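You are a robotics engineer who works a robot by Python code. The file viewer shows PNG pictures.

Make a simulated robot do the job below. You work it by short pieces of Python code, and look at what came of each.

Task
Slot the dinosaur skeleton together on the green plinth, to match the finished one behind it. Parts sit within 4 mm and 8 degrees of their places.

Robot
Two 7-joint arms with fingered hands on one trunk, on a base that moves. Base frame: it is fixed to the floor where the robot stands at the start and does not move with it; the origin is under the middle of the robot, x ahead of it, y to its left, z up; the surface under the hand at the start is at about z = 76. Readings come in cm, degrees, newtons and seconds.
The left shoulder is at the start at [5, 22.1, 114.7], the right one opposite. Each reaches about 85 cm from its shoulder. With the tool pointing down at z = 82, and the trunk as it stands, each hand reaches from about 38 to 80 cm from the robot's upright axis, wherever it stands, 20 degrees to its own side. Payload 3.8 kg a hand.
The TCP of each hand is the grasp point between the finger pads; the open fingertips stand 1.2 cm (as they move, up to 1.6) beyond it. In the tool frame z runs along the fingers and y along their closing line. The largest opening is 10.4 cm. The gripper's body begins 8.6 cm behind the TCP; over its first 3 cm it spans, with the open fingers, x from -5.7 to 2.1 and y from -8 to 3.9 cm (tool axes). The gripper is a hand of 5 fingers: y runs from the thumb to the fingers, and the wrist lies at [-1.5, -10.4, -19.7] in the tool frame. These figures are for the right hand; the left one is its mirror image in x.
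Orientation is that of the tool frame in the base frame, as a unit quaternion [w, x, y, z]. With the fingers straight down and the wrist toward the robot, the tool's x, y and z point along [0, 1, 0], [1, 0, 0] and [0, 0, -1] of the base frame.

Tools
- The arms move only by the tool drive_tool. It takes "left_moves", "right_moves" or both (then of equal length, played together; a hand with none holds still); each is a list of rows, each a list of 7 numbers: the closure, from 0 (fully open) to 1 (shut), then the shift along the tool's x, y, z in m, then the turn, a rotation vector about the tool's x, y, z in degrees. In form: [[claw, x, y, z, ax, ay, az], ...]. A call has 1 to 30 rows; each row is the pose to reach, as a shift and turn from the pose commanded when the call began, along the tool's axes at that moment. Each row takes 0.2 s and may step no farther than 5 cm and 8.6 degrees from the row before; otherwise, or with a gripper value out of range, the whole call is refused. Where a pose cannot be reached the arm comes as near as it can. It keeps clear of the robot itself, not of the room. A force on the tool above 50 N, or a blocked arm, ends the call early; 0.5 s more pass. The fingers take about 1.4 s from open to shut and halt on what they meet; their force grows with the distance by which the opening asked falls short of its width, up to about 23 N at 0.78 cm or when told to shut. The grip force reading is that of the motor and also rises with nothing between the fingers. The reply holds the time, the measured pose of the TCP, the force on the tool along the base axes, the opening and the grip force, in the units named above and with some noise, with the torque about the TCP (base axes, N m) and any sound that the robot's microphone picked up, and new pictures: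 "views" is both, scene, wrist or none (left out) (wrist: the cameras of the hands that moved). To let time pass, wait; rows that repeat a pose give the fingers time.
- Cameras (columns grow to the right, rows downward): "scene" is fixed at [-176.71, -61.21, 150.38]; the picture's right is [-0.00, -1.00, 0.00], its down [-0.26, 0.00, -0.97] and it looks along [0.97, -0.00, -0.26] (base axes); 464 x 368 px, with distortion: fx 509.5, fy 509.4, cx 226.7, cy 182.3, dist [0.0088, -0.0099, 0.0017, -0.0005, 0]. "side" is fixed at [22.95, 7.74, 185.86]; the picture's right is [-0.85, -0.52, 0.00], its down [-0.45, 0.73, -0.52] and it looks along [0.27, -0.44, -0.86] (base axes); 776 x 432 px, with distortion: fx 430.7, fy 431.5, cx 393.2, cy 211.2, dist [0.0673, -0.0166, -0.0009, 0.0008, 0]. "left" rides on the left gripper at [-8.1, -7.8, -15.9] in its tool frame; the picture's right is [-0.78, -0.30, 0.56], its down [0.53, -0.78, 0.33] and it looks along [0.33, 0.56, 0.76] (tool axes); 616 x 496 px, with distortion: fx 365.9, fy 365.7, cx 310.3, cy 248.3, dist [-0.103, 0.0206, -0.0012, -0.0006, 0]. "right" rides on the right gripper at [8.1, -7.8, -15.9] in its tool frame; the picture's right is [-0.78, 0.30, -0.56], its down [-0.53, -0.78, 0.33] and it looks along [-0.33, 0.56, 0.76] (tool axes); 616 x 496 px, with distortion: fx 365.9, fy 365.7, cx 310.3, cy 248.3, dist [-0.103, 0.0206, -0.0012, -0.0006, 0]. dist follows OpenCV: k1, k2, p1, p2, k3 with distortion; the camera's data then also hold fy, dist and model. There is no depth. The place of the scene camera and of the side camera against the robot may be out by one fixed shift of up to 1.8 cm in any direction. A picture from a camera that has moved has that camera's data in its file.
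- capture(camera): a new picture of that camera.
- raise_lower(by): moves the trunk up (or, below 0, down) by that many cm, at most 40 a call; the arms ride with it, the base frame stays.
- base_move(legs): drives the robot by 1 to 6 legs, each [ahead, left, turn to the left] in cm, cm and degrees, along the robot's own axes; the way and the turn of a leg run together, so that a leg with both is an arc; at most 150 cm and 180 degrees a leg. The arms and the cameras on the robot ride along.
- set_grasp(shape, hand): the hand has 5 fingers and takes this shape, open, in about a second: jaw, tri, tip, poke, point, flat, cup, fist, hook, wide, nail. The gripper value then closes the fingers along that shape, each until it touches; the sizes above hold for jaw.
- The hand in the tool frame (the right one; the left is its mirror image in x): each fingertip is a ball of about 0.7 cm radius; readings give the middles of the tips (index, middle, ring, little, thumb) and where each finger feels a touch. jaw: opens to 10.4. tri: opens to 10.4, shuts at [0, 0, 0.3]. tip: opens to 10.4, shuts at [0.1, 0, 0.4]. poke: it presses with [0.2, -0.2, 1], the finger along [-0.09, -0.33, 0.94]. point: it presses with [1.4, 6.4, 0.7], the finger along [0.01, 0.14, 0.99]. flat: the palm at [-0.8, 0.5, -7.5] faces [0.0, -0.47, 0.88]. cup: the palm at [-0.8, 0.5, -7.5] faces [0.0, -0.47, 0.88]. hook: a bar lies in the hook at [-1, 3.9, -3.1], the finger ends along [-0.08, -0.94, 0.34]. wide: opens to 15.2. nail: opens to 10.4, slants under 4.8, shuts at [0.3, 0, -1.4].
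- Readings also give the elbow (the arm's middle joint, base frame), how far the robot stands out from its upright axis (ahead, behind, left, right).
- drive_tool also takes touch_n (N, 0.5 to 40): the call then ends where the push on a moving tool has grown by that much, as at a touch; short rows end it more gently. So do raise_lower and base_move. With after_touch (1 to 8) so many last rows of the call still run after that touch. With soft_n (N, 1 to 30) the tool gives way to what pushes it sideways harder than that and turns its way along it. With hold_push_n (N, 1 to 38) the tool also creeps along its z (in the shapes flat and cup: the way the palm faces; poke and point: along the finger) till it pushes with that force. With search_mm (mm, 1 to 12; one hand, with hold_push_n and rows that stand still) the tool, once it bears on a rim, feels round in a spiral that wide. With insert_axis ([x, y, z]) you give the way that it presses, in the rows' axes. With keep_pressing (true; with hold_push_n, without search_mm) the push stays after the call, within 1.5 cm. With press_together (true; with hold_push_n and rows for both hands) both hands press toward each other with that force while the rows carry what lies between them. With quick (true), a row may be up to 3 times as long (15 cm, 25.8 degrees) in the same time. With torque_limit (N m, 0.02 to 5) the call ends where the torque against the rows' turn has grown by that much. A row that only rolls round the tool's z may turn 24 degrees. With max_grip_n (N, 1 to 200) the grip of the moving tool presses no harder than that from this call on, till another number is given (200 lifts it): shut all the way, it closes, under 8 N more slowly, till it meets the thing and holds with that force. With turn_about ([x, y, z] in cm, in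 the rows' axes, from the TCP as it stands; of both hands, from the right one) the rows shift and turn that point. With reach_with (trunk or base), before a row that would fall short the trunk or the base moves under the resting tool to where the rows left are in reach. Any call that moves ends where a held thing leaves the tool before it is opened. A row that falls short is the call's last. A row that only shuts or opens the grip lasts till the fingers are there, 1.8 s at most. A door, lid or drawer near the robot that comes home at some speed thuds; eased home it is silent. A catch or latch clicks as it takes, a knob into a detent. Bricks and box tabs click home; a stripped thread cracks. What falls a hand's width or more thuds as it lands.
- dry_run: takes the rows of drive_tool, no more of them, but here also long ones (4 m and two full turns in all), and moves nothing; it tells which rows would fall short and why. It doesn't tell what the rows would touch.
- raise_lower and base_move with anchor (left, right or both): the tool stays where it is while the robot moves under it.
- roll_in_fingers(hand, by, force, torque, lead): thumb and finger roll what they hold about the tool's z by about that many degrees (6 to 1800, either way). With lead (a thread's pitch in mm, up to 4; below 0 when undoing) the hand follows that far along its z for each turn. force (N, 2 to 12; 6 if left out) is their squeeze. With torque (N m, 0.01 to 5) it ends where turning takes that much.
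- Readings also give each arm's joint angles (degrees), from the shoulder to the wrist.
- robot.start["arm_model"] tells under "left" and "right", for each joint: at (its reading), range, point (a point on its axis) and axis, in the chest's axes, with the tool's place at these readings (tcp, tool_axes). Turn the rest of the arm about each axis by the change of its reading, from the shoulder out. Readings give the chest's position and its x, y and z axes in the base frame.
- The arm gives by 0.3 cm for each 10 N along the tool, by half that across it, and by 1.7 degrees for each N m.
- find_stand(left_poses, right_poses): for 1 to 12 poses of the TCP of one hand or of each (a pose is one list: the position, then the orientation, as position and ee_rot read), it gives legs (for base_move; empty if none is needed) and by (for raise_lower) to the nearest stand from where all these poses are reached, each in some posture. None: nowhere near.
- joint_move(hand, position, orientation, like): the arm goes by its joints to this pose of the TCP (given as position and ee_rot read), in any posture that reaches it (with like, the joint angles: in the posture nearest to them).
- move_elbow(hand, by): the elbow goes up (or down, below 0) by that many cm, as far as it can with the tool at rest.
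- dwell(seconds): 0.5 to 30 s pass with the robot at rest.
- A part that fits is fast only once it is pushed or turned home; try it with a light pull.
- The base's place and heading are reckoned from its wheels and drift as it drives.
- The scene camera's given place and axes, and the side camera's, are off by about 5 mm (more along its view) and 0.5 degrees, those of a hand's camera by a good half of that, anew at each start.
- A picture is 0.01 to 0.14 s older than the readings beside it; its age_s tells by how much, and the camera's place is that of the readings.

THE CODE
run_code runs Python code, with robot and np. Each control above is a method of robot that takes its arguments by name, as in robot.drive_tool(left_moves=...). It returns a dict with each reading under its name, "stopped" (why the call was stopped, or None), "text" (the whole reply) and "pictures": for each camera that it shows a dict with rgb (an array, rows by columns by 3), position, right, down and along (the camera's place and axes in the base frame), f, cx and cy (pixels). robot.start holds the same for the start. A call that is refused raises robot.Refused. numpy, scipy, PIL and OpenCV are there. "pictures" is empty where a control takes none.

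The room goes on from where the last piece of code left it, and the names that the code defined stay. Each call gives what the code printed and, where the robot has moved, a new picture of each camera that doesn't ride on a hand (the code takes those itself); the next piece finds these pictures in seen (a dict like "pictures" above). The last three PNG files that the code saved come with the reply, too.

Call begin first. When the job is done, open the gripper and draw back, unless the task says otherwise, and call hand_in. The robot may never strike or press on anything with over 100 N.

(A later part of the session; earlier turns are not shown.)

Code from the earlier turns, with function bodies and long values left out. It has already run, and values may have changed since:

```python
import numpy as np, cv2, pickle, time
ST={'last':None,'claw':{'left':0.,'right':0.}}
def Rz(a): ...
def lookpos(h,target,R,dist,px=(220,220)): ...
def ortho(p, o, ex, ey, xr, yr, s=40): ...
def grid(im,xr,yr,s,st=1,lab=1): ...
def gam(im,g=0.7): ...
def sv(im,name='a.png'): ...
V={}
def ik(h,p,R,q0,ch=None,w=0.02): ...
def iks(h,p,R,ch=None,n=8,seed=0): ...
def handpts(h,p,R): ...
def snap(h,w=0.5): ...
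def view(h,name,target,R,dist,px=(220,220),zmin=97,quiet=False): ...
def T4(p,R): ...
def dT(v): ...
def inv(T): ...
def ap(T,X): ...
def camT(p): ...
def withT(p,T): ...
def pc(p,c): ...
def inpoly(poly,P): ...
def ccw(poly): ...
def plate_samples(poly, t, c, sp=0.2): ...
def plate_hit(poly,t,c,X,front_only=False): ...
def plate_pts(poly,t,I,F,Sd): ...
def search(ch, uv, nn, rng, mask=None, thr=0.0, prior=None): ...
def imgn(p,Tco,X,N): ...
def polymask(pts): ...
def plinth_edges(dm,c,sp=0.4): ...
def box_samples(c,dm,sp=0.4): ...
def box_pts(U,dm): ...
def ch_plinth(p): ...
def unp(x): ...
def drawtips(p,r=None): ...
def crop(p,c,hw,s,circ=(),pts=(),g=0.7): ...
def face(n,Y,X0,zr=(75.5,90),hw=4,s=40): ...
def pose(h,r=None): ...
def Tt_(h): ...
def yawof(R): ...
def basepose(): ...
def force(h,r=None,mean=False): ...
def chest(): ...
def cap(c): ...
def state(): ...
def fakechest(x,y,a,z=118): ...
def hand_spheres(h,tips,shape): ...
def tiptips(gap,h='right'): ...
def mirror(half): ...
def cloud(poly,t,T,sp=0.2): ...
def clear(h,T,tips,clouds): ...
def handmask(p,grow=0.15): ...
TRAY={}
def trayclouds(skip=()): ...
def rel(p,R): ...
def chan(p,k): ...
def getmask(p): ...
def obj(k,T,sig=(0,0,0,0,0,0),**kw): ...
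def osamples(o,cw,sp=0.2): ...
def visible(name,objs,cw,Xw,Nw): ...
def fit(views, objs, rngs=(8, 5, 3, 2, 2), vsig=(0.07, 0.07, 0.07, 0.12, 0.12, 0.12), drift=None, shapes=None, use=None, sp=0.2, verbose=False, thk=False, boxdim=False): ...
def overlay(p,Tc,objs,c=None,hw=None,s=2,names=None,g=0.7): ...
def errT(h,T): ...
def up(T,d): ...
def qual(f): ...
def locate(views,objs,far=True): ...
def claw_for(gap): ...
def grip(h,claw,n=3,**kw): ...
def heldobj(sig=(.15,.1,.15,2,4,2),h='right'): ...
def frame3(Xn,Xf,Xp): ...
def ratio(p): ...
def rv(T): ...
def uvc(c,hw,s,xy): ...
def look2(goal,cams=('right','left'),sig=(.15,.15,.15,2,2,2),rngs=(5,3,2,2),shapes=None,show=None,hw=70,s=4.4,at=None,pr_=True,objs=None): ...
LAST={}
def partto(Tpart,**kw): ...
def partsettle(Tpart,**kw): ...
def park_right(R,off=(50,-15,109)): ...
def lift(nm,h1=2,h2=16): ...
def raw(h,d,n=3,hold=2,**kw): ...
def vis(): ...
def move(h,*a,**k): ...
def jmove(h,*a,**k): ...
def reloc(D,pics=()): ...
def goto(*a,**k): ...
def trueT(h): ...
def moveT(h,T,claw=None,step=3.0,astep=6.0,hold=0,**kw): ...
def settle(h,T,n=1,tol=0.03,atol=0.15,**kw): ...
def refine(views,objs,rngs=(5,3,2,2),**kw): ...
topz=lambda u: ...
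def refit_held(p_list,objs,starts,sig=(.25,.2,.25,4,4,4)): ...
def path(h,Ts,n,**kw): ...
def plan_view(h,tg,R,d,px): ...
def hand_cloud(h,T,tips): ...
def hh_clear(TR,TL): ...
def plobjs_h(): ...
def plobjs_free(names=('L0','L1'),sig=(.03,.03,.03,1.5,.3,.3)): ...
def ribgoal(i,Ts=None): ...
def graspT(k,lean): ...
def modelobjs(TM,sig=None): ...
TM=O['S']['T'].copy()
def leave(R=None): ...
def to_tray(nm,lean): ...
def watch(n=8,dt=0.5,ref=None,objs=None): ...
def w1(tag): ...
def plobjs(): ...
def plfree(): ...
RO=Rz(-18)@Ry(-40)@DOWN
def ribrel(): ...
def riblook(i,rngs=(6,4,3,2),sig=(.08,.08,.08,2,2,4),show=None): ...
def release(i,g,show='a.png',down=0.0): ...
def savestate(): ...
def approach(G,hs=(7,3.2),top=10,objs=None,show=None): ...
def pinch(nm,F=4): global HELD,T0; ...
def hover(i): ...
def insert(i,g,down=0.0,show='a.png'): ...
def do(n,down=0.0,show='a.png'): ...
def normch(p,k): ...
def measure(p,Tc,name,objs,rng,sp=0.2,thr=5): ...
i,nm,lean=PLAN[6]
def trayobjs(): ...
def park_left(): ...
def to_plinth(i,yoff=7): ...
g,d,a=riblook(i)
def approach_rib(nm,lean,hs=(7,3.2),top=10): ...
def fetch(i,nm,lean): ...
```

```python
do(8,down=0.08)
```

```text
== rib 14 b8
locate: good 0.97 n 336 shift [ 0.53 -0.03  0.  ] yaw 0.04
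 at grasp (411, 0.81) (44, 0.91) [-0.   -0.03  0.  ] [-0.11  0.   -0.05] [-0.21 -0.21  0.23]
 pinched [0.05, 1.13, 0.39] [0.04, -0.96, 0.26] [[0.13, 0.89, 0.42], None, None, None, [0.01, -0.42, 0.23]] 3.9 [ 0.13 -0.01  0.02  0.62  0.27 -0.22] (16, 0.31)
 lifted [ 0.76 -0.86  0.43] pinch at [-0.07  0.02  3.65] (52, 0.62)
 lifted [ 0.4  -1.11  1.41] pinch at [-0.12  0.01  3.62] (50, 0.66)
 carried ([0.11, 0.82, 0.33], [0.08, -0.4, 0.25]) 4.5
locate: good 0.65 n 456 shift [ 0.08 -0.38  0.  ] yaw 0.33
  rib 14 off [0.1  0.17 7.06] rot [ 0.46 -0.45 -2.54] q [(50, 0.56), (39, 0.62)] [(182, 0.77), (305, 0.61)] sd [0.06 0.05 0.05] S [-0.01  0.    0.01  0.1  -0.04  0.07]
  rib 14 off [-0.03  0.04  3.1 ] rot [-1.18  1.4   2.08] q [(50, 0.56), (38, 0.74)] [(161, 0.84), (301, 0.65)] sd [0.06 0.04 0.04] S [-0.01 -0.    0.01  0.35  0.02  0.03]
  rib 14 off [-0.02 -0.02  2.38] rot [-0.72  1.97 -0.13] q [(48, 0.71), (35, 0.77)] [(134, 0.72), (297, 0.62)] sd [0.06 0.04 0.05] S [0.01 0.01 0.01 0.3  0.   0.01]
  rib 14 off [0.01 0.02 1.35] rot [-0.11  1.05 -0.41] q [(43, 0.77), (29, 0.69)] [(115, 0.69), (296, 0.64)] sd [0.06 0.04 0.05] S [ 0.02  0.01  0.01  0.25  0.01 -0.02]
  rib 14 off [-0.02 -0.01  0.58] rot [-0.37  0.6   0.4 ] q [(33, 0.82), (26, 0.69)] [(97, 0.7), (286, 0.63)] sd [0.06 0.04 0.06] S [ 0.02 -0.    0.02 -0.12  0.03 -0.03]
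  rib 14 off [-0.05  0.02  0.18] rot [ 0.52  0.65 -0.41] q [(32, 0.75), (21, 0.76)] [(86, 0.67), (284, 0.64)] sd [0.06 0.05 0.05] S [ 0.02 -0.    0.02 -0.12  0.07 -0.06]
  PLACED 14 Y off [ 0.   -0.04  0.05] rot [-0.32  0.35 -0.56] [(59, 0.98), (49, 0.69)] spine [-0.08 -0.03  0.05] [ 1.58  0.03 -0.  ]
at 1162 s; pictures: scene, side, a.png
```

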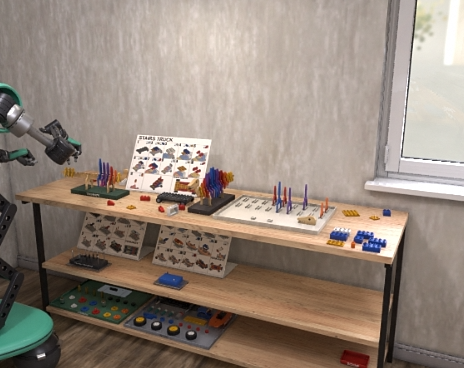

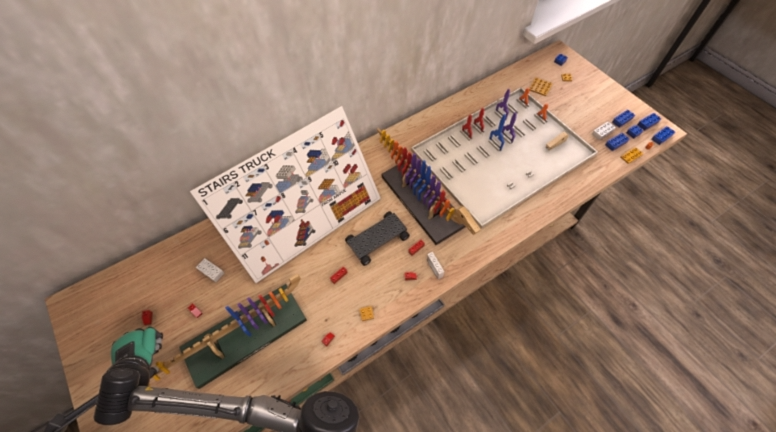

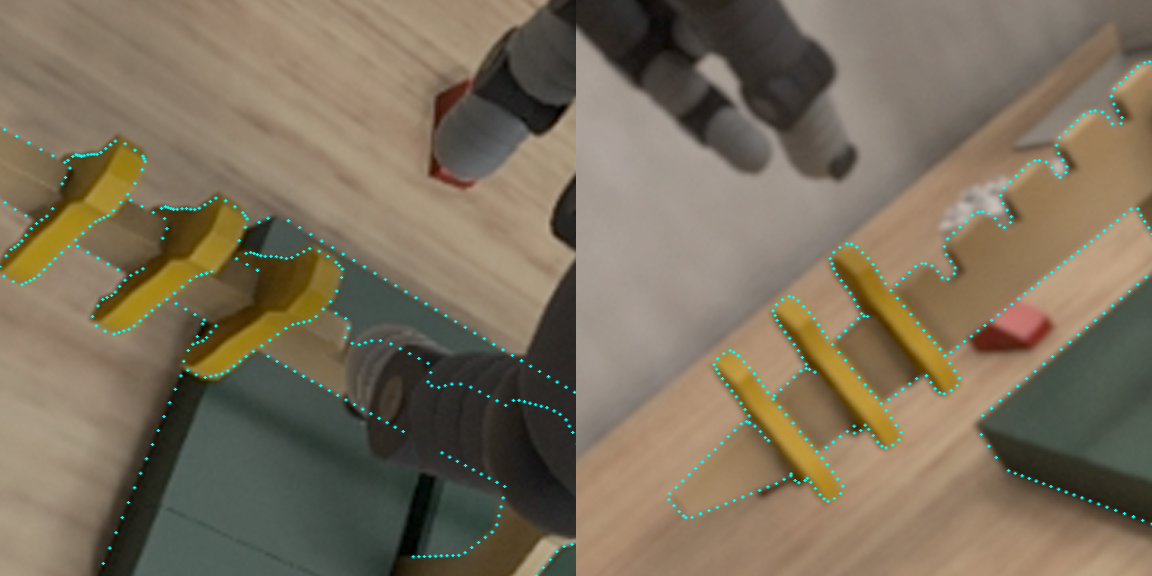

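```python
do(9,down=0.07)
```

```text
== rib 13 f9
locate: good 0.97 n 434 shift [-1.    1.27  0.  ] yaw -0.16
 at grasp (516, 0.88) (76, 1.0) [-0.03  0.01  0.  ] [-0.04 -0.04 -0.15] [ 0.25 -0.18  0.1 ]
 pinched [0.06, 1.09, 0.47] [-0.02, -1.44, 0.29] [[0.11, 0.62, 0.43], None, None, None, [0.02, -0.8, 0.3]] 4.1 [ 0.01 -0.01  0.02  0.2   0.98  1.18] (46, 1.0)
 lifted [0.01 1.78 1.71] pinch at [ 0.01 -0.    5.14] (80, 0.71)
 lifted [0.13 1.81 1.73] pinch at [0.01 0.   5.13] (80, 0.7)
 carried ([0.1, 0.52, 0.46], [0.09, -0.9, 0.31]) 4.0
locate: good 0.71 n 557 shift [-0.75  0.17  0.  ] yaw 0.36
  rib 13 off [-0.05 -0.07  7.16] rot [-0.72  0.09 -1.68] q [(78, 0.76), (73, 0.73)] [(217, 0.8), (299, 0.6)] sd [0.05 0.04 0.04] S [-0.01 -0.   -0.    0.08  0.04 -0.07]
  rib 13 off [-0.12  0.01  2.97] rot [-0.85  1.91 -1.77] q [(80, 0.69), (65, 0.69)] [(149, 0.75), (288, 0.62)] sd [0.05 0.03 0.05] S [-0.02 -0.    0.01  0.07  0.   -0.02]
  rib 13 off [0.03 0.   2.38] rot [0.18 0.21 0.1 ] q [(79, 0.71), (59, 0.66)] [(150, 0.76), (291, 0.62)] sd [0.05 0.03 0.05] S [-0.01 -0.01  0.01  0.01  0.02  0.03]
  rib 13 off [-0.04  0.01  1.31] rot [0.39 0.38 0.39] q [(64, 0.81), (51, 0.75)] [(143, 0.75), (284, 0.6)] sd [0.04 0.04 0.05] S [-0.01  0.    0.01  0.22  0.04  0.08]
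  rib 13 off [-0.04 -0.03  0.53] rot [-0.61  0.37 -0.27] q [(55, 0.71), (45, 0.56)] [(138, 0.75), (281, 0.6)] sd [0.04 0.04 0.05] S [-0.01  0.    0.01  0.2   0.06  0.04]
  rib 13 off [-0.04 -0.05  0.17] rot [-1.09  0.31 -0.22] q [(50, 0.82), (51, 0.51)] [(130, 0.74), (285, 0.64)] sd [0.05 0.03 0.05] S [-0.   -0.01  0.01  0.04  0.05 -0.01]
  PLACED 13 O off [-0.   -0.02 -0.03] rot [-0.7  -0.62 -0.9 ] [(84, 0.88), (81, 0.64)] spine [-0.09 -0.05  0.06] [1.61 0.03 0.01]
at 1240 s; pictures: scene, side, a.png
```

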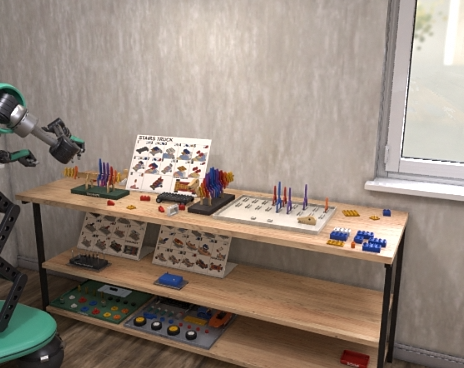

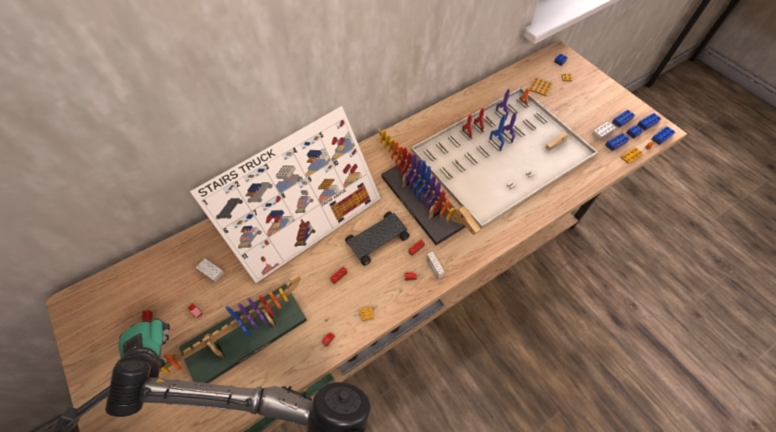

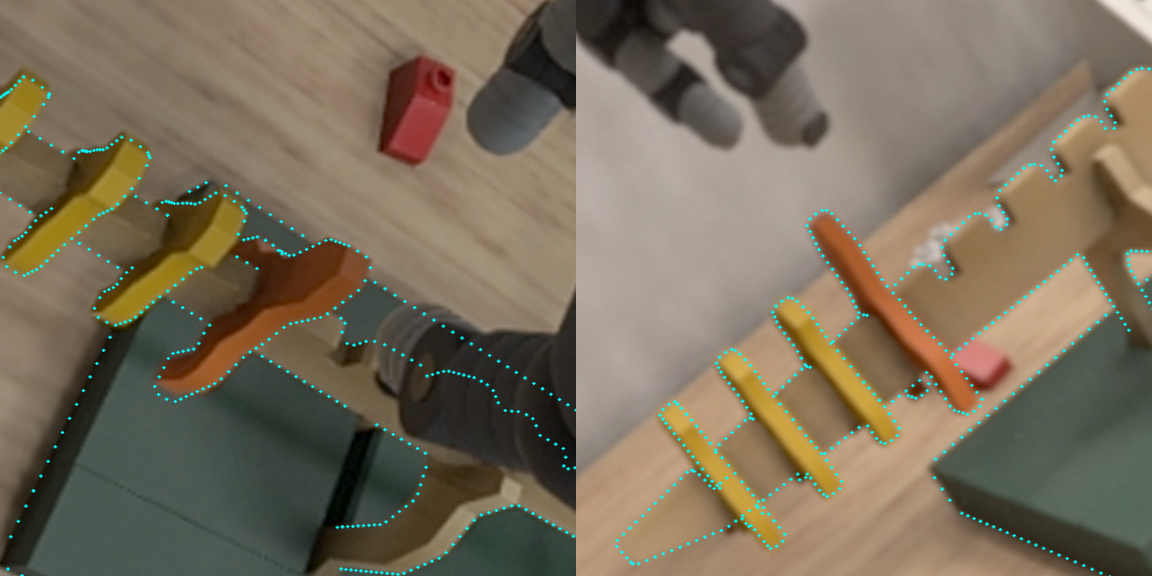

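```python
do(10,down=0.06)
```

```text
== rib 12 b9
locate: good 0.97 n 202 shift [0.2  0.52 0.  ] yaw -0.21
 at grasp (296, 0.84) (76, 1.0) [-0.02  0.   -0.  ] [-0.02  0.01  0.06] [ 0.02 -0.27  0.12]
 pinched [0.13, 1.15, 0.44] [-0.04, -1.28, 0.25] [[-0.02, 0.72, 0.39], None, None, None, [0.0, -0.81, 0.25]] 3.9 [ 0.03  0.01  0.02 -0.16  0.89  1.14] (46, 1.0)
 lifted [-0.57  1.33  1.32] pinch at [ 0.01 -0.04  5.05] (80, 0.76)
 lifted [-0.11  1.42  5.62] pinch at [ 0.04 -0.06  5.05] (81, 0.73)
 carried ([0.0, 0.7, 0.43], [-0.04, -0.75, 0.33]) 3.8
locate: good 0.69 n 669 shift [-0.25 -0.75  0.  ] yaw 0.36
  rib 12 off [-0.18  0.05  7.06] rot [-0.73  1.11 -3.93] q [(81, 0.77), (62, 0.95)] [(165, 0.68), (309, 0.61)] sd [0.04 0.03 0.04] S [ 0.01  0.   -0.01 -0.18  0.05 -0.2 ]
  rib 12 off [-0.02 -0.02  3.  ] rot [-0.96 -0.22 -1.54] q [(76, 0.7), (66, 0.71)] [(147, 0.73), (300, 0.57)] sd [0.04 0.03 0.05] S [ 0.01  0.01  0.   -0.13  0.05 -0.14]
  rib 12 off [0.04 0.02 2.34] rot [ 0.13 -0.57  0.14] q [(72, 0.74), (61, 0.74)] [(144, 0.74), (297, 0.57)] sd [0.04 0.03 0.05] S [ 0.02  0.01  0.   -0.24  0.06 -0.13]
  rib 12 off [-0.03 -0.03  1.36] rot [-0.13  0.27 -0.71] q [(59, 0.75), (53, 0.74)] [(139, 0.74), (283, 0.53)] sd [0.04 0.03 0.05] S [ 0.02  0.01 -0.   -0.15  0.09 -0.11]
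  rib 12 off [-0.06 -0.02  0.45] rot [-0.78  0.34 -2.65] q [(49, 0.78), (43, 0.84)] [(124, 0.7), (286, 0.57)] sd [0.04 0.03 0.05] S [ 0.02  0.01  0.   -0.09  0.04 -0.1 ]
  rib 12 off [-0.02 -0.06  0.21] rot [-0.48  0.28  1.4 ] q [(52, 0.79), (45, 0.71)] [(139, 0.78), (299, 0.52)] sd [0.05 0.03 0.05] S [ 0.01 -0.01 -0.   -0.08  0.07 -0.15]
  PLACED 12 O off [-0.   -0.02 -0.04] rot [-0.66 -0.05  0.69] [(78, 0.9), (80, 0.69)] spine [-0.09 -0.06  0.05] [ 1.59  0.06 -0.14]
at 1317 s; pictures: scene, side, a.png
```

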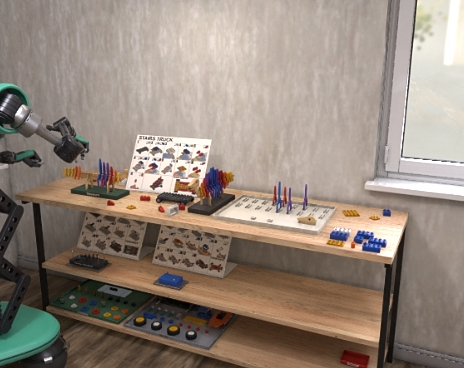

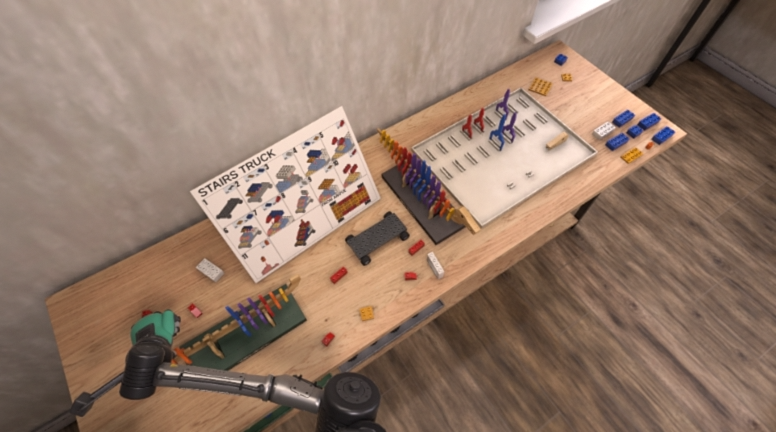

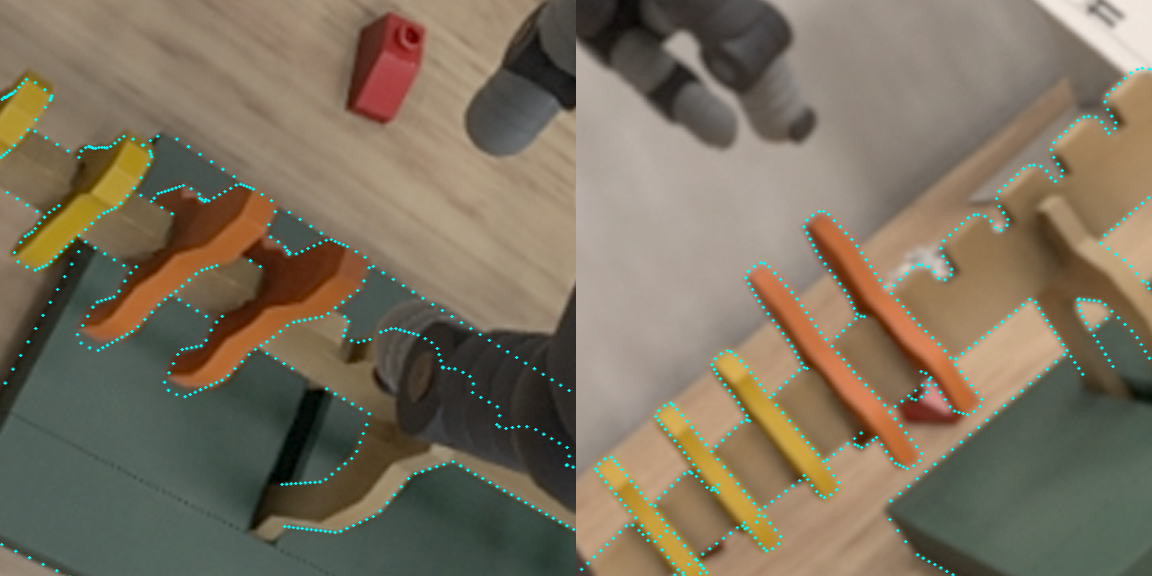

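```python
do(11,down=0.04)
```

```text
== rib 11 b5
locate: good 0.97 n 427 shift [-0.38  0.36  0.  ] yaw -0.39
 at grasp (482, 0.96) (109, 0.97) [-0.02 -0.01  0.  ] [0.01 0.   0.01] [-0.05 -0.11 -0.08]
 pinched [0.17, 1.18, 0.43] [0.0, -1.39, 0.32] [[0.07, 0.7, 0.38], None, None, None, [0.07, -0.85, 0.33]] 4.1 [-0.01  0.    0.03  0.11  1.12  0.72] (78, 0.94)
 lifted [0.11 1.5  0.53] pinch at [-0.04  0.    7.05] (112, 0.88)
 lifted [0.03 1.49 0.6 ] pinch at [-0.04 -0.01  7.05] (112, 0.89)
 carried ([0.13, 0.69, 0.48], [0.05, -0.77, 0.29]) 3.6
locate: good 0.66 n 777 shift [-0.42 -0.67  0.  ] yaw 0.24
  rib 11 off [-0.13 -0.01  6.99] rot [-0.28  0.72  0.69] q [(112, 0.91), (110, 0.76)] [(263, 0.69), (330, 0.5)] sd [0.04 0.03 0.03] S [ 0.01  0.03 -0.01 -0.49 -0.01 -0.25]
  rib 11 off [0.03 0.1  2.99] rot [ 0.04 -0.47 -0.62] q [(102, 0.85), (95, 0.66)] [(160, 0.61), (319, 0.55)] sd [0.04 0.03 0.04] S [ 0.01  0.04 -0.01 -1.14  0.01 -0.28]
  rib 11 off [ 0.   -0.05  2.36] rot [-0.42 -0.25  0.01] q [(97, 0.85), (90, 0.68)] [(154, 0.66), (314, 0.56)] sd [0.04 0.03 0.04] S [ 0.01  0.04 -0.   -1.19  0.02 -0.25]
  rib 11 off [ 0.04 -0.02  1.31] rot [-0.34 -0.01 -0.98] q [(82, 0.83), (78, 0.69)] [(144, 0.58), (315, 0.53)] sd [0.04 0.03 0.04] S [ 0.01  0.05  0.   -1.2   0.   -0.25]
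  rib 11 off [ 0.05 -0.07  0.52] rot [-1.58 -0.64 -0.38] q [(70, 0.83), (76, 0.54)] [(137, 0.6), (320, 0.54)] sd [0.04 0.03 0.04] S [ 0.02  0.05  0.01 -1.11  0.02 -0.21]
  rib 11 off [ 0.03 -0.04  0.15] rot [-0.52 -0.46 -0.52] q [(70, 0.84), (79, 0.62)] [(121, 0.58), (315, 0.54)] sd [0.04 0.03 0.04] S [-0.    0.05  0.   -0.92  0.02 -0.11]
  PLACED 11 R off [ 0.03 -0.03 -0.06] rot [-0.28  0.25  0.41] [(104, 0.95), (115, 0.71)] spine [-0.11 -0.01  0.04] [ 1.06  0.04 -0.26]
at 1391 s; pictures: scene, side, a.png
```

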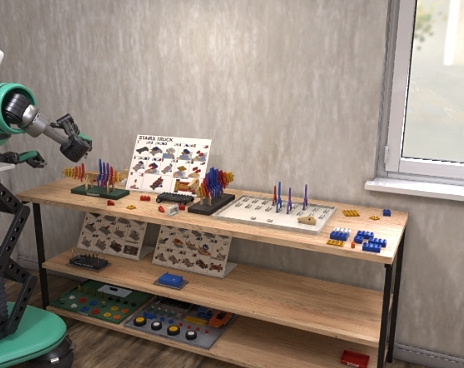

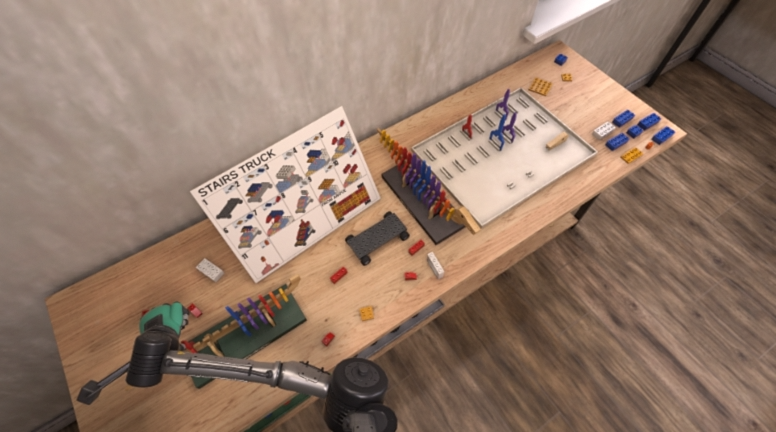

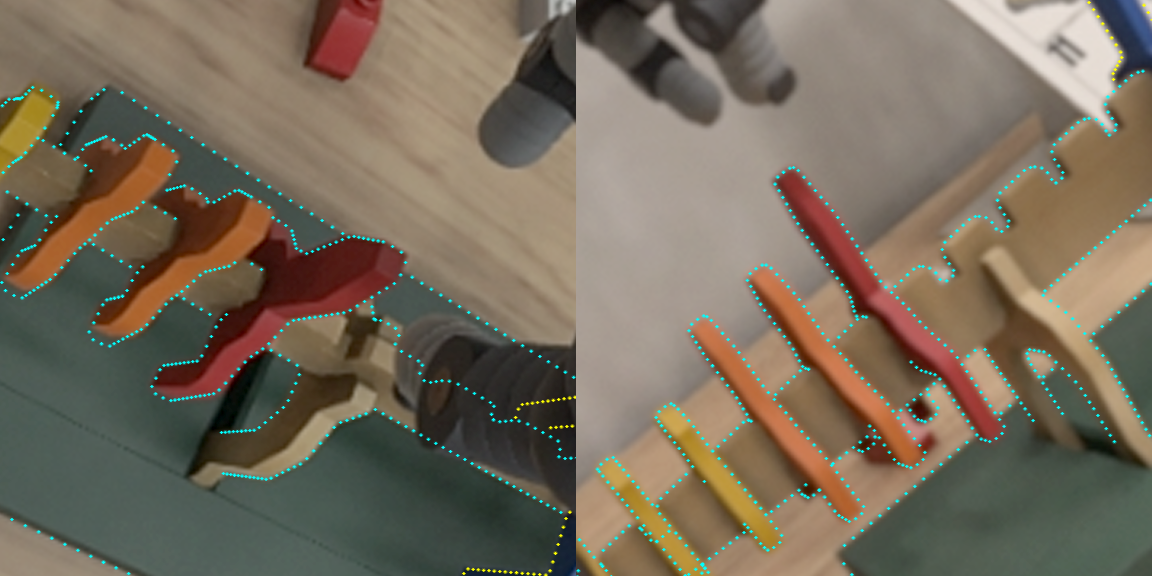

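```python
do(12,down=0.02)
```

```text
== rib 10 b4
locate: good 0.94 n 353 shift [-0.14  0.33  0.  ] yaw -0.1
 at grasp (362, 0.95) (109, 0.96) [0.02 0.03 0.01] [ 0.07 -0.01 -0.04] [ 0.07 -0.06  0.05]
 pinched [0.11, 1.11, 0.52] [0.05, -1.53, 0.25] [[0.06, 0.56, 0.36], None, None, None, [-0.03, -0.91, 0.3]] 4.0 [-0.15 -0.01  0.03  0.17  1.34  1.11] (79, 0.9)
 lifted [-0.22  0.49  0.2 ] pinch at [ 0.05 -0.06  7.12] (111, 0.9)
 lifted [-0.25  0.47  0.16] pinch at [ 0.05 -0.06  7.12] (111, 0.92)
 carried ([0.02, 0.68, 0.39], [0.03, -0.84, 0.32]) 4.0
locate: good 0.66 n 838 shift [-0.36 -0.61  0.  ] yaw 0.07
  rib 10 off [0.05 0.03 7.12] rot [-0.58  1.73 -0.09] q [(111, 0.9), (109, 0.73)] [(227, 0.66), (357, 0.52)] sd [0.04 0.03 0.03] S [ 0.05 -0.   -0.01 -0.19 -0.    0.08]
  rib 10 off [ 0.01 -0.02  2.94] rot [-0.52 -0.04 -0.87] q [(90, 0.8), (96, 0.73)] [(162, 0.66), (348, 0.5)] sd [0.04 0.03 0.04] S [ 0.05 -0.   -0.   -0.05  0.03  0.03]
  rib 10 off [-0.01 -0.03  2.34] rot [-0.09  0.07 -0.1 ] q [(84, 0.86), (90, 0.71)] [(160, 0.75), (349, 0.52)] sd [0.04 0.03 0.04] S [ 0.05 -0.   -0.   -0.12 -0.01  0.04]
  rib 10 off [ 0.07 -0.04  1.3 ] rot [ 0.01 -1.52  0.42] q [(82, 0.85), (81, 0.72)] [(148, 0.62), (346, 0.53)] sd [0.04 0.03 0.04] S [ 0.05 -0.01 -0.   -0.07 -0.01  0.06]
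  rib 10 off [ 0.05 -0.1   0.53] rot [-1.05 -1.22 -1.35] q [(70, 0.83), (75, 0.8)] [(137, 0.69), (348, 0.52)] sd [0.04 0.03 0.04] S [ 0.05 -0.01  0.01 -0.14 -0.01  0.11]
  rib 10 off [ 0.06 -0.09  0.21] rot [-2.17 -0.45 -0.07] q [(69, 0.84), (80, 0.69)] [(136, 0.57), (337, 0.5)] sd [0.04 0.03 0.04] S [ 0.02 -0.03  0.   -0.14  0.    0.15]
  PLACED 10 R off [ 0.03 -0.06 -0.06] rot [-0.59 -0.06 -0.63] [(101, 0.9), (113, 0.62)] spine [-0.07 -0.01  0.04] [ 1.27  0.02 -0.16]
at 1465 s; pictures: scene, side, a.png
```

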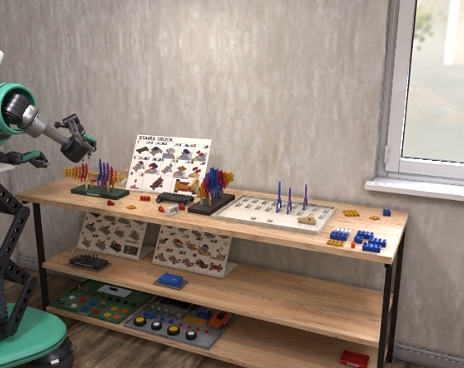

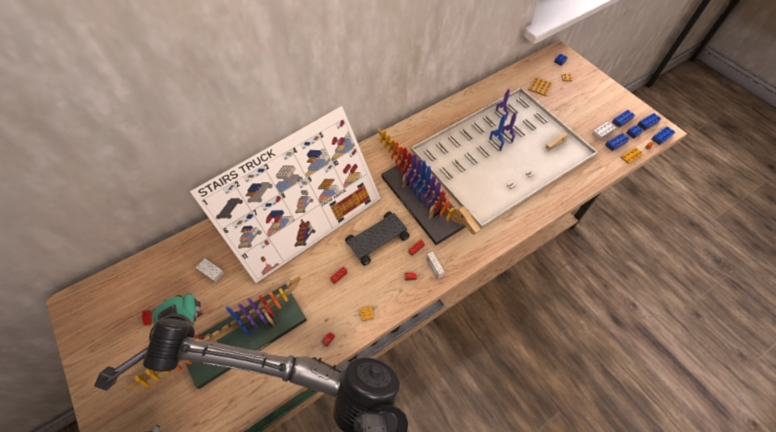

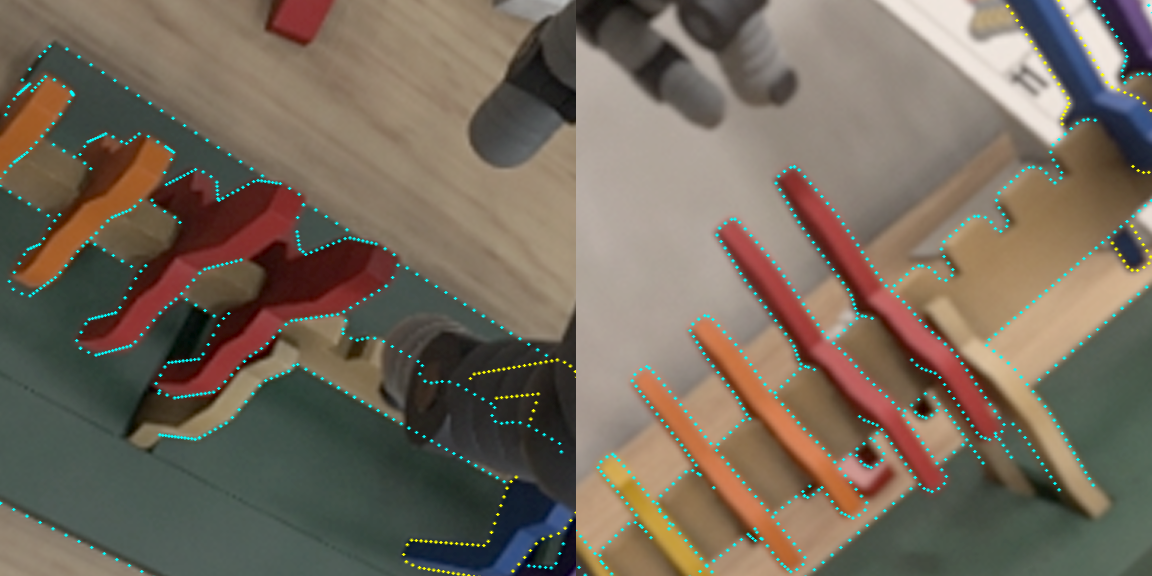

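```python
do(13,down=0.0)
```

```text
== rib 9 f6
locate: good 0.99 n 339 shift [-0.29  0.69  0.  ] yaw -0.06
 at grasp (416, 0.99) (149, 0.99) [-0.01 -0.01 -0.  ] [-0.12  0.01 -0.07] [-0.14  0.24 -0.14]
 pinched [0.09, 1.11, 0.49] [0.05, -1.51, 0.34] [[0.08, 0.59, 0.46], None, None, None, [0.03, -0.89, 0.22]] 4.0 [-0.04 -0.01  0.03 -0.27  0.89  1.17] (109, 0.99)
 lifted [-0.14  0.97  1.14] pinch at [ 0.03 -0.03  9.  ] (143, 0.99)
 lifted [-0.15  0.99  1.08] pinch at [ 0.03 -0.04  8.99] (143, 0.99)
 carried ([0.13, 0.6, 0.45], [0.04, -0.94, 0.26]) 3.9
locate: good 0.63 n 889 shift [-0.95 -0.14  0.  ] yaw 0.24
  rib 9 off [-0.16  0.    7.09] rot [-0.25  2.11 -1.87] q [(144, 0.92), (141, 0.67)] [(205, 0.64), (346, 0.38)] sd [0.04 0.03 0.03] S [ 0.02  0.01 -0.01 -0.3  -0.01 -0.01]
  rib 9 off [0.02 0.01 2.97] rot [-0.44 -0.24  0.17] q [(116, 0.91), (119, 0.73)] [(186, 0.78), (331, 0.44)] sd [0.04 0.03 0.04] S [ 0.02  0.01 -0.   -0.23 -0.01 -0.02]
  rib 9 off [-0.07 -0.05  2.34] rot [-0.62 -0.09  0.1 ] q [(110, 0.93), (113, 0.75)] [(163, 0.73), (326, 0.46)] sd [0.04 0.04 0.04] S [ 0.02 -0.   -0.01 -0.35 -0.02  0.  ]
  rib 9 off [0.02 0.01 1.31] rot [-0.27 -0.73 -0.48] q [(99, 0.97), (104, 0.73)] [(146, 0.64), (312, 0.44)] sd [0.03 0.03 0.04] S [-0.01 -0.01 -0.   -0.29 -0.04  0.03]
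  rib 9 off [ 0.02 -0.08  0.56] rot [-1.11 -0.14 -0.71] q [(88, 0.95), (97, 0.71)] [(130, 0.67), (314, 0.44)] sd [0.04 0.03 0.04] S [ 0.01  0.    0.   -0.2  -0.04  0.03]
  rib 9 off [ 0.01 -0.08  0.13] rot [-1.15 -0.65 -1.04] q [(86, 0.94), (95, 0.78)] [(136, 0.61), (315, 0.4)] sd [0.04 0.03 0.04] S [-0.01 -0.   -0.   -0.17 -0.01  0.04]
  PLACED 9 P off [ 0.02 -0.1  -0.1 ] rot [-0.77  0.28  0.48] [(130, 0.95), (134, 0.81)] spine [-0.05 -0.    0.04] [ 1.01 -0.03 -0.14]
at 1539 s; pictures: scene, side, a.png
```

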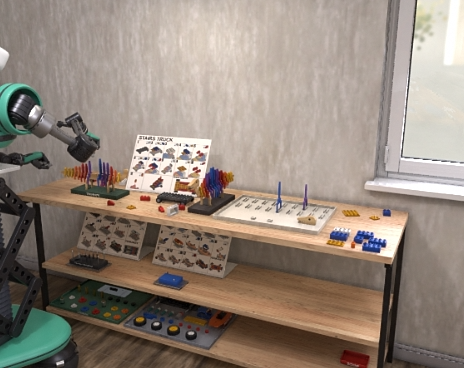

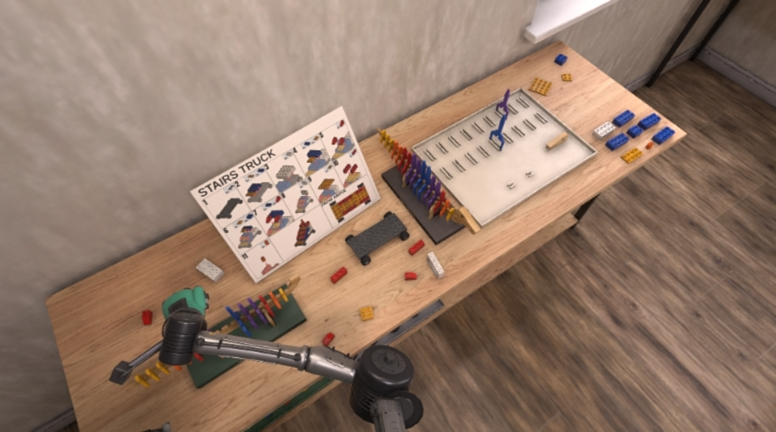

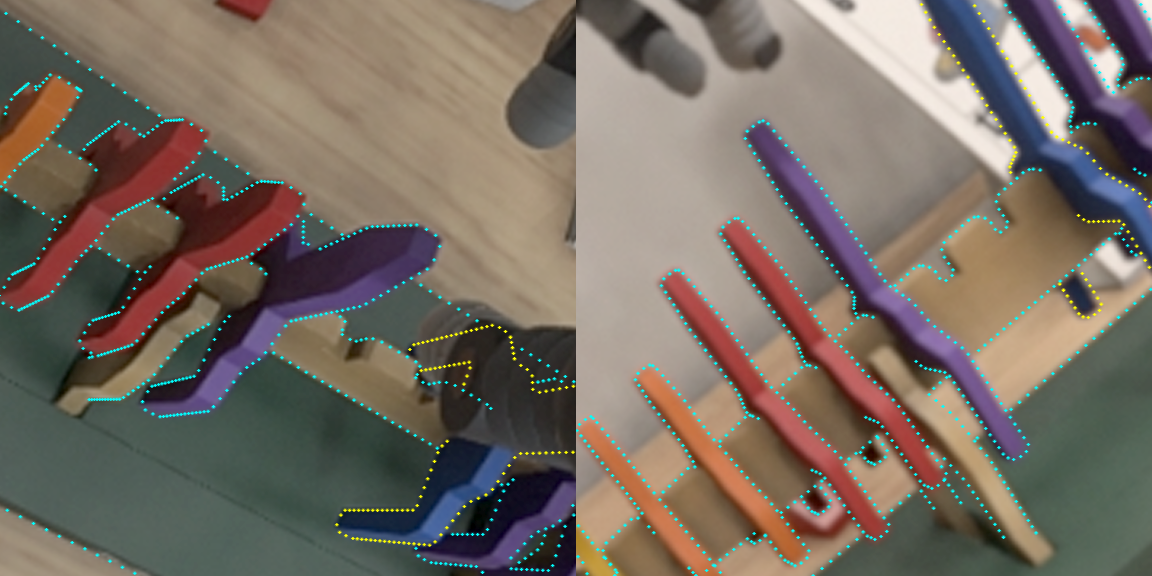

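```python
do(14,down=0.0)
```

```text
== rib 8 b7
locate: good 0.98 n 196 shift [-0.27  0.32  0.  ] yaw -0.23
 at grasp (312, 0.97) (151, 1.0) [-0.03  0.01  0.  ] [-0.06  0.01  0.03] [-0.08  0.08 -0.31]
 pinched [0.16, 1.07, 0.43] [0.04, -1.54, 0.26] [[0.1, 0.54, 0.42], None, None, None, [-0.03, -0.98, 0.29]] 3.8 [-0.05  0.01  0.06 -0.05 -0.02  1.2 ] (117, 1.0)
 lifted [ 0.07 -0.15  1.26] pinch at [ 0.09 -0.05  8.88] (151, 1.0)
 lifted [-0.33  3.28  0.14] pinch at [ 0.02 -0.1   8.88] (148, 0.99)
 carried ([0.09, 0.61, 0.37], [0.08, -0.9, 0.35]) 3.9
locate: good 0.64 n 887 shift [-0.11 -0.7   0.  ] yaw 0.36
  rib 8 off [ 0.29 -0.12  6.97] rot [-0.63 -2.68  0.29] q [(140, 0.92), (141, 0.62)] [(166, 0.72), (306, 0.42)] sd [0.03 0.04 0.03] S [ 0.02  0.    0.02 -0.16  0.06  0.02]
  rib 8 off [0.01 0.07 2.99] rot [-0.12  0.02 -0.29] q [(98, 0.93), (121, 0.74)] [(163, 0.6), (288, 0.5)] sd [0.03 0.04 0.03] S [ 0.01 -0.    0.01  0.02  0.05  0.  ]
  rib 8 off [-0.02  0.02  2.35] rot [0.29 0.29 0.15] q [(98, 0.96), (112, 0.66)] [(171, 0.62), (292, 0.47)] sd [0.03 0.04 0.03] S [ 0.02  0.    0.01 -0.05  0.06 -0.  ]
  rib 8 off [-0.01 -0.05  1.26] rot [-0.65  0.08  0.04] q [(92, 0.99), (104, 0.73)] [(157, 0.63), (286, 0.49)] sd [0.03 0.04 0.03] S [ 0.01 -0.    0.01 -0.16  0.02  0.02]
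  rib 8 off [ 0.03 -0.06  0.52] rot [-0.16 -0.53 -0.86] q [(81, 0.95), (103, 0.7)] [(143, 0.66), (291, 0.45)] sd [0.03 0.03 0.03] S [ 0.01 -0.    0.02 -0.23  0.02  0.04]
  rib 8 off [ 0.02 -0.07  0.14] rot [-1.35 -0.02  0.07] q [(75, 0.93), (106, 0.66)] [(148, 0.59), (292, 0.43)] sd [0.03 0.03 0.04] S [-0.    0.    0.02 -0.19  0.02  0.03]
  PLACED 8 P off [ 0.02 -0.1  -0.09] rot [-0.98  0.26 -1.36] [(120, 0.99), (151, 0.71)] spine [-0.05 -0.01  0.06] [ 0.94  0.   -0.09]
at 1613 s; pictures: scene, side, a.png
```

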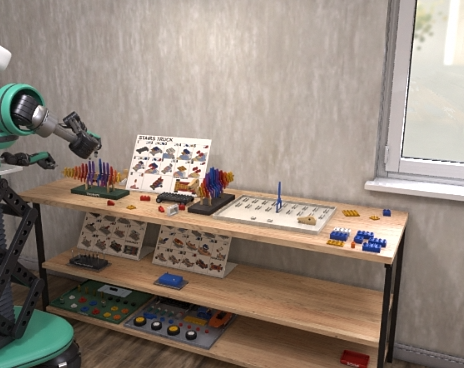

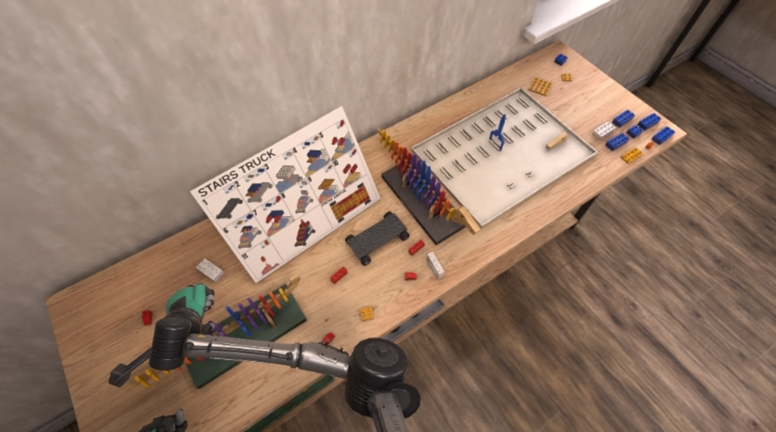

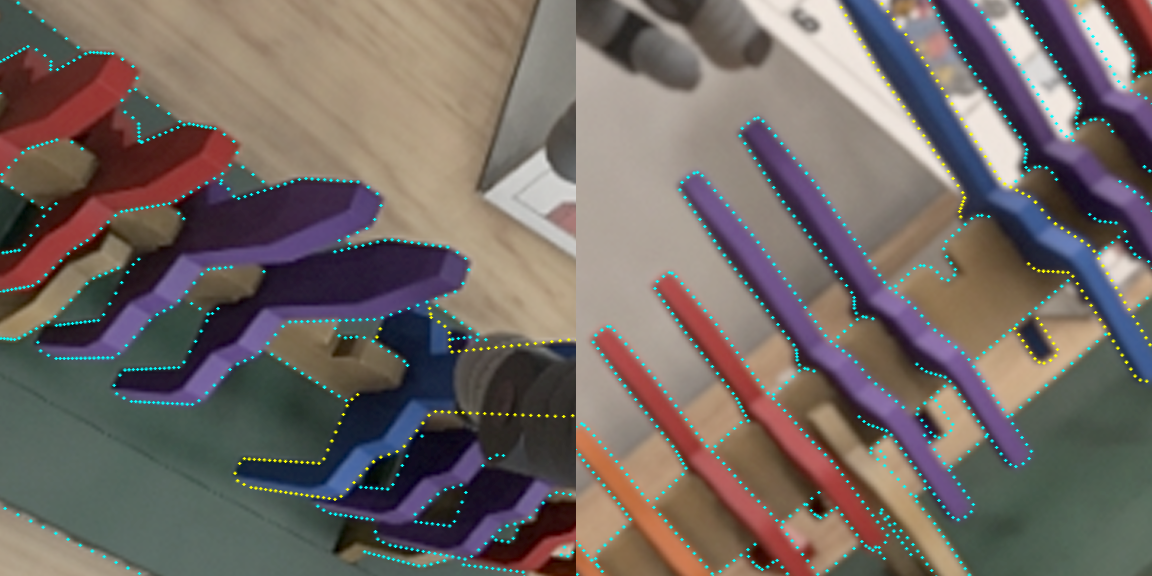

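```python
do(15,down=0.0)
```

```text
== rib 7 f5
locate: good 0.98 n 236 shift [0.02 0.14 0.  ] yaw -0.13
 at grasp (280, 0.99) (181, 0.99) [-0.02  0.03 -0.01] [-0.01 -0.06 -0.  ] [-0.06  0.09  0.21]
 pinched [0.11, 1.15, 0.34] [0.0, -1.22, 0.31] [[0.17, 0.77, 0.52], None, None, None, [0.06, -0.6, 0.39]] 4.1 [0.05 0.05 0.02 0.18 1.14 1.14] (148, 0.99)
 lifted [ 0.23  1.33 -1.23] pinch at [-0.22 -0.05 11.2 ] (180, 1.0)
 lifted [ 0.03  1.7  -0.03] pinch at [-0.22 -0.02 11.2 ] (183, 0.99)
 carried ([0.17, 0.67, 0.49], [0.06, -0.78, 0.46]) 4.2
locate: good 0.67 n 924 shift [-0.07 -0.82  0.  ] yaw 0.34
  rib 7 off [-0.06 -0.01  7.07] rot [-0.21  0.15 -0.06] q [(124, 0.93), (169, 0.66)] [(155, 0.66), (275, 0.42)] sd [0.04 0.04 0.03] S [ 0.02  0.01  0.01  0.13  0.   -0.  ]
  rib 7 off [-0.03 -0.01  2.97] rot [-0.67 -0.03  0.65] q [(69, 0.99), (124, 0.86)] [(149, 0.62), (262, 0.47)] sd [0.03 0.03 0.03] S [ 0.01  0.01  0.02  0.26  0.03 -0.  ]
  rib 7 off [ 0.   -0.03  2.37] rot [-0.34 -0.39 -0.14] q [(78, 1.0), (116, 0.91)] [(145, 0.59), (262, 0.43)] sd [0.03 0.03 0.03] S [0.01 0.01 0.02 0.04 0.03 0.02]
  rib 7 off [0.03 0.09 1.32] rot [ 0.02 -0.25 -0.3 ] q [(83, 1.0), (115, 0.83)] [(137, 0.6), (249, 0.45)] sd [0.03 0.03 0.03] S [-0.03  0.    0.02 -0.09  0.02  0.06]
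  rib 7 off [ 0.   -0.04  0.5 ] rot [-0.02  0.04 -0.29] q [(77, 1.0), (110, 0.78)] [(129, 0.62), (243, 0.44)] sd [0.03 0.03 0.03] S [ 0.02  0.    0.02 -0.33 -0.03  0.05]
  rib 7 off [0.01 0.01 0.2 ] rot [-0.21  0.22 -0.46] q [(79, 1.0), (112, 0.84)] [(131, 0.56), (256, 0.45)] sd [0.03 0.03 0.03] S [-0.04 -0.01  0.02 -0.45  0.01  0.08]
  PLACED 7 B off [ 0.02  0.03 -0.12] rot [-0.17  0.32 -0.37] [(104, 0.99), (150, 0.69)] spine [-0.08  0.01  0.08] [ 1.07  0.01 -0.03]
at 1685 s; pictures: scene, side, a.png
```

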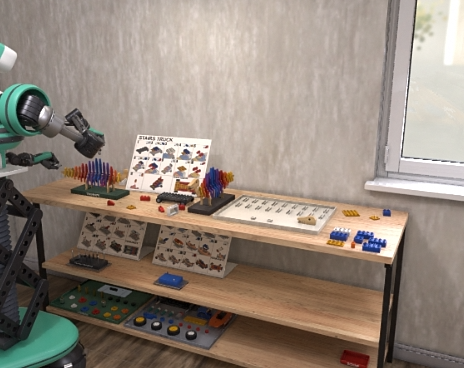

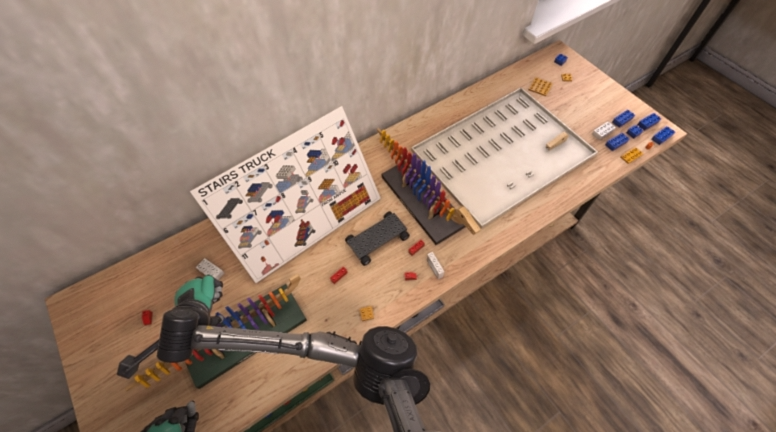

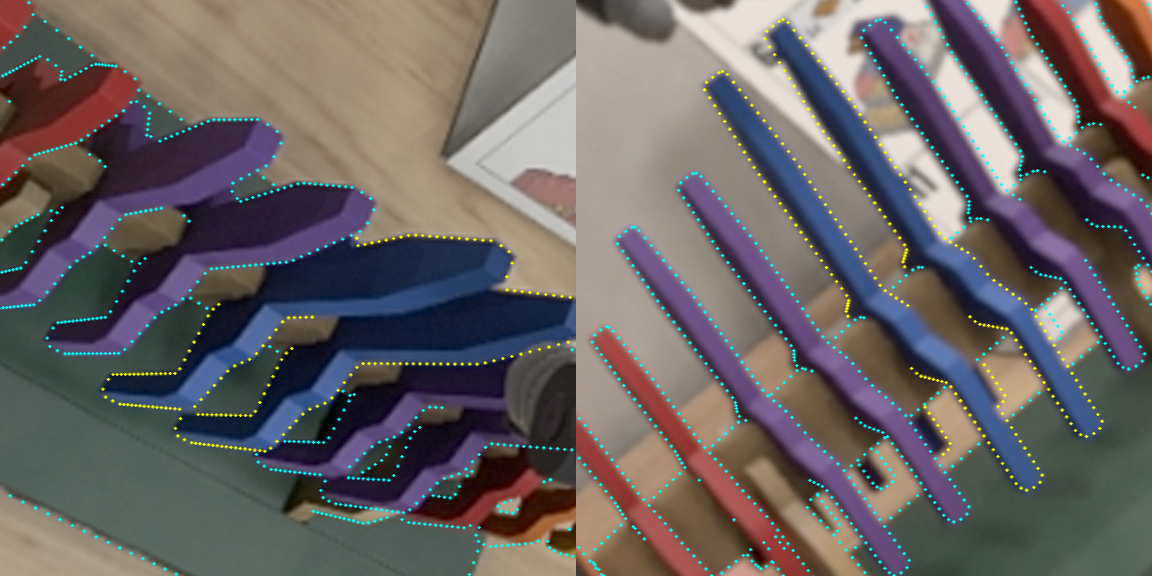

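```python
savestate()
for n in ('m1','t1','m3'):
    p=V[n]; p['grp']=0
    if 'tips' not in p: p['shape']='jaw'
    f=fit([p],modelobjs(TM),rngs=(16,12,8,5,3,2),drift=(1.5,1.5,1),vsig=(.1,.1,.1,.15,.15,.15)); print(n,qual(f),f['x']); p.update(withT(p,f['Tc'][0]))
a=grid(gam(ortho(V['sp3'],[66.6,-75,0],-Rz(1.35)[:,1],[0,0,1],(-5.5,5.5),(75.5,81.5),60),0.8),(-5.5,5.5),(75.5,81.5),60,1,1)
a2=grid(gam(ortho(V['sp4'],[66.6,-75,0],-Rz(1.35)[:,1],[0,0,1],(-5.5,5.5),(75.5,81.5),60),0.8),(-5.5,5.5),(75.5,81.5),60,1,1)
b=grid(gam(ortho(V['m2'],ap(TM,[0,-.85,0]),TM[:3,0],[0,0,1],(-23,-12),(4,10),60),0.8),(-23,-12),(4,10),60,1,1)
c=grid(gam(ortho(V['m3'],ap(TM,[0,.85,0]),TM[:3,0],[0,0,1],(-23,-12),(4,10),60),0.8),(-23,-12),(4,10),60,1,1)
sv(np.vstack([np.hstack([a[:360,:660],a2[:360,:660]]),np.hstack([b[:360,:660],c[:360,:660]])]))
```

```text
m1 (1081, 0.8) {('v', 0): array([-0.  ,  0.  , -0.06,  0.3 ,  0.06,  0.02]), ('d', 0): array([-0.  ,  0.16,  0.76])}
t1 (1002, 0.87) {('v', 0): array([ 0.  ,  0.  , -0.17,  0.07,  0.09,  0.  ]), ('d', 0): array([0.08, 0.17, 0.16])}
m3 (1443, 0.72) {('v', 0): array([-0.  ,  0.  , -0.04,  0.11,  0.12, -0.  ]), ('d', 0): array([-0.29,  0.28, -0.07])}
at 1685 s; pictures: a.png
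```

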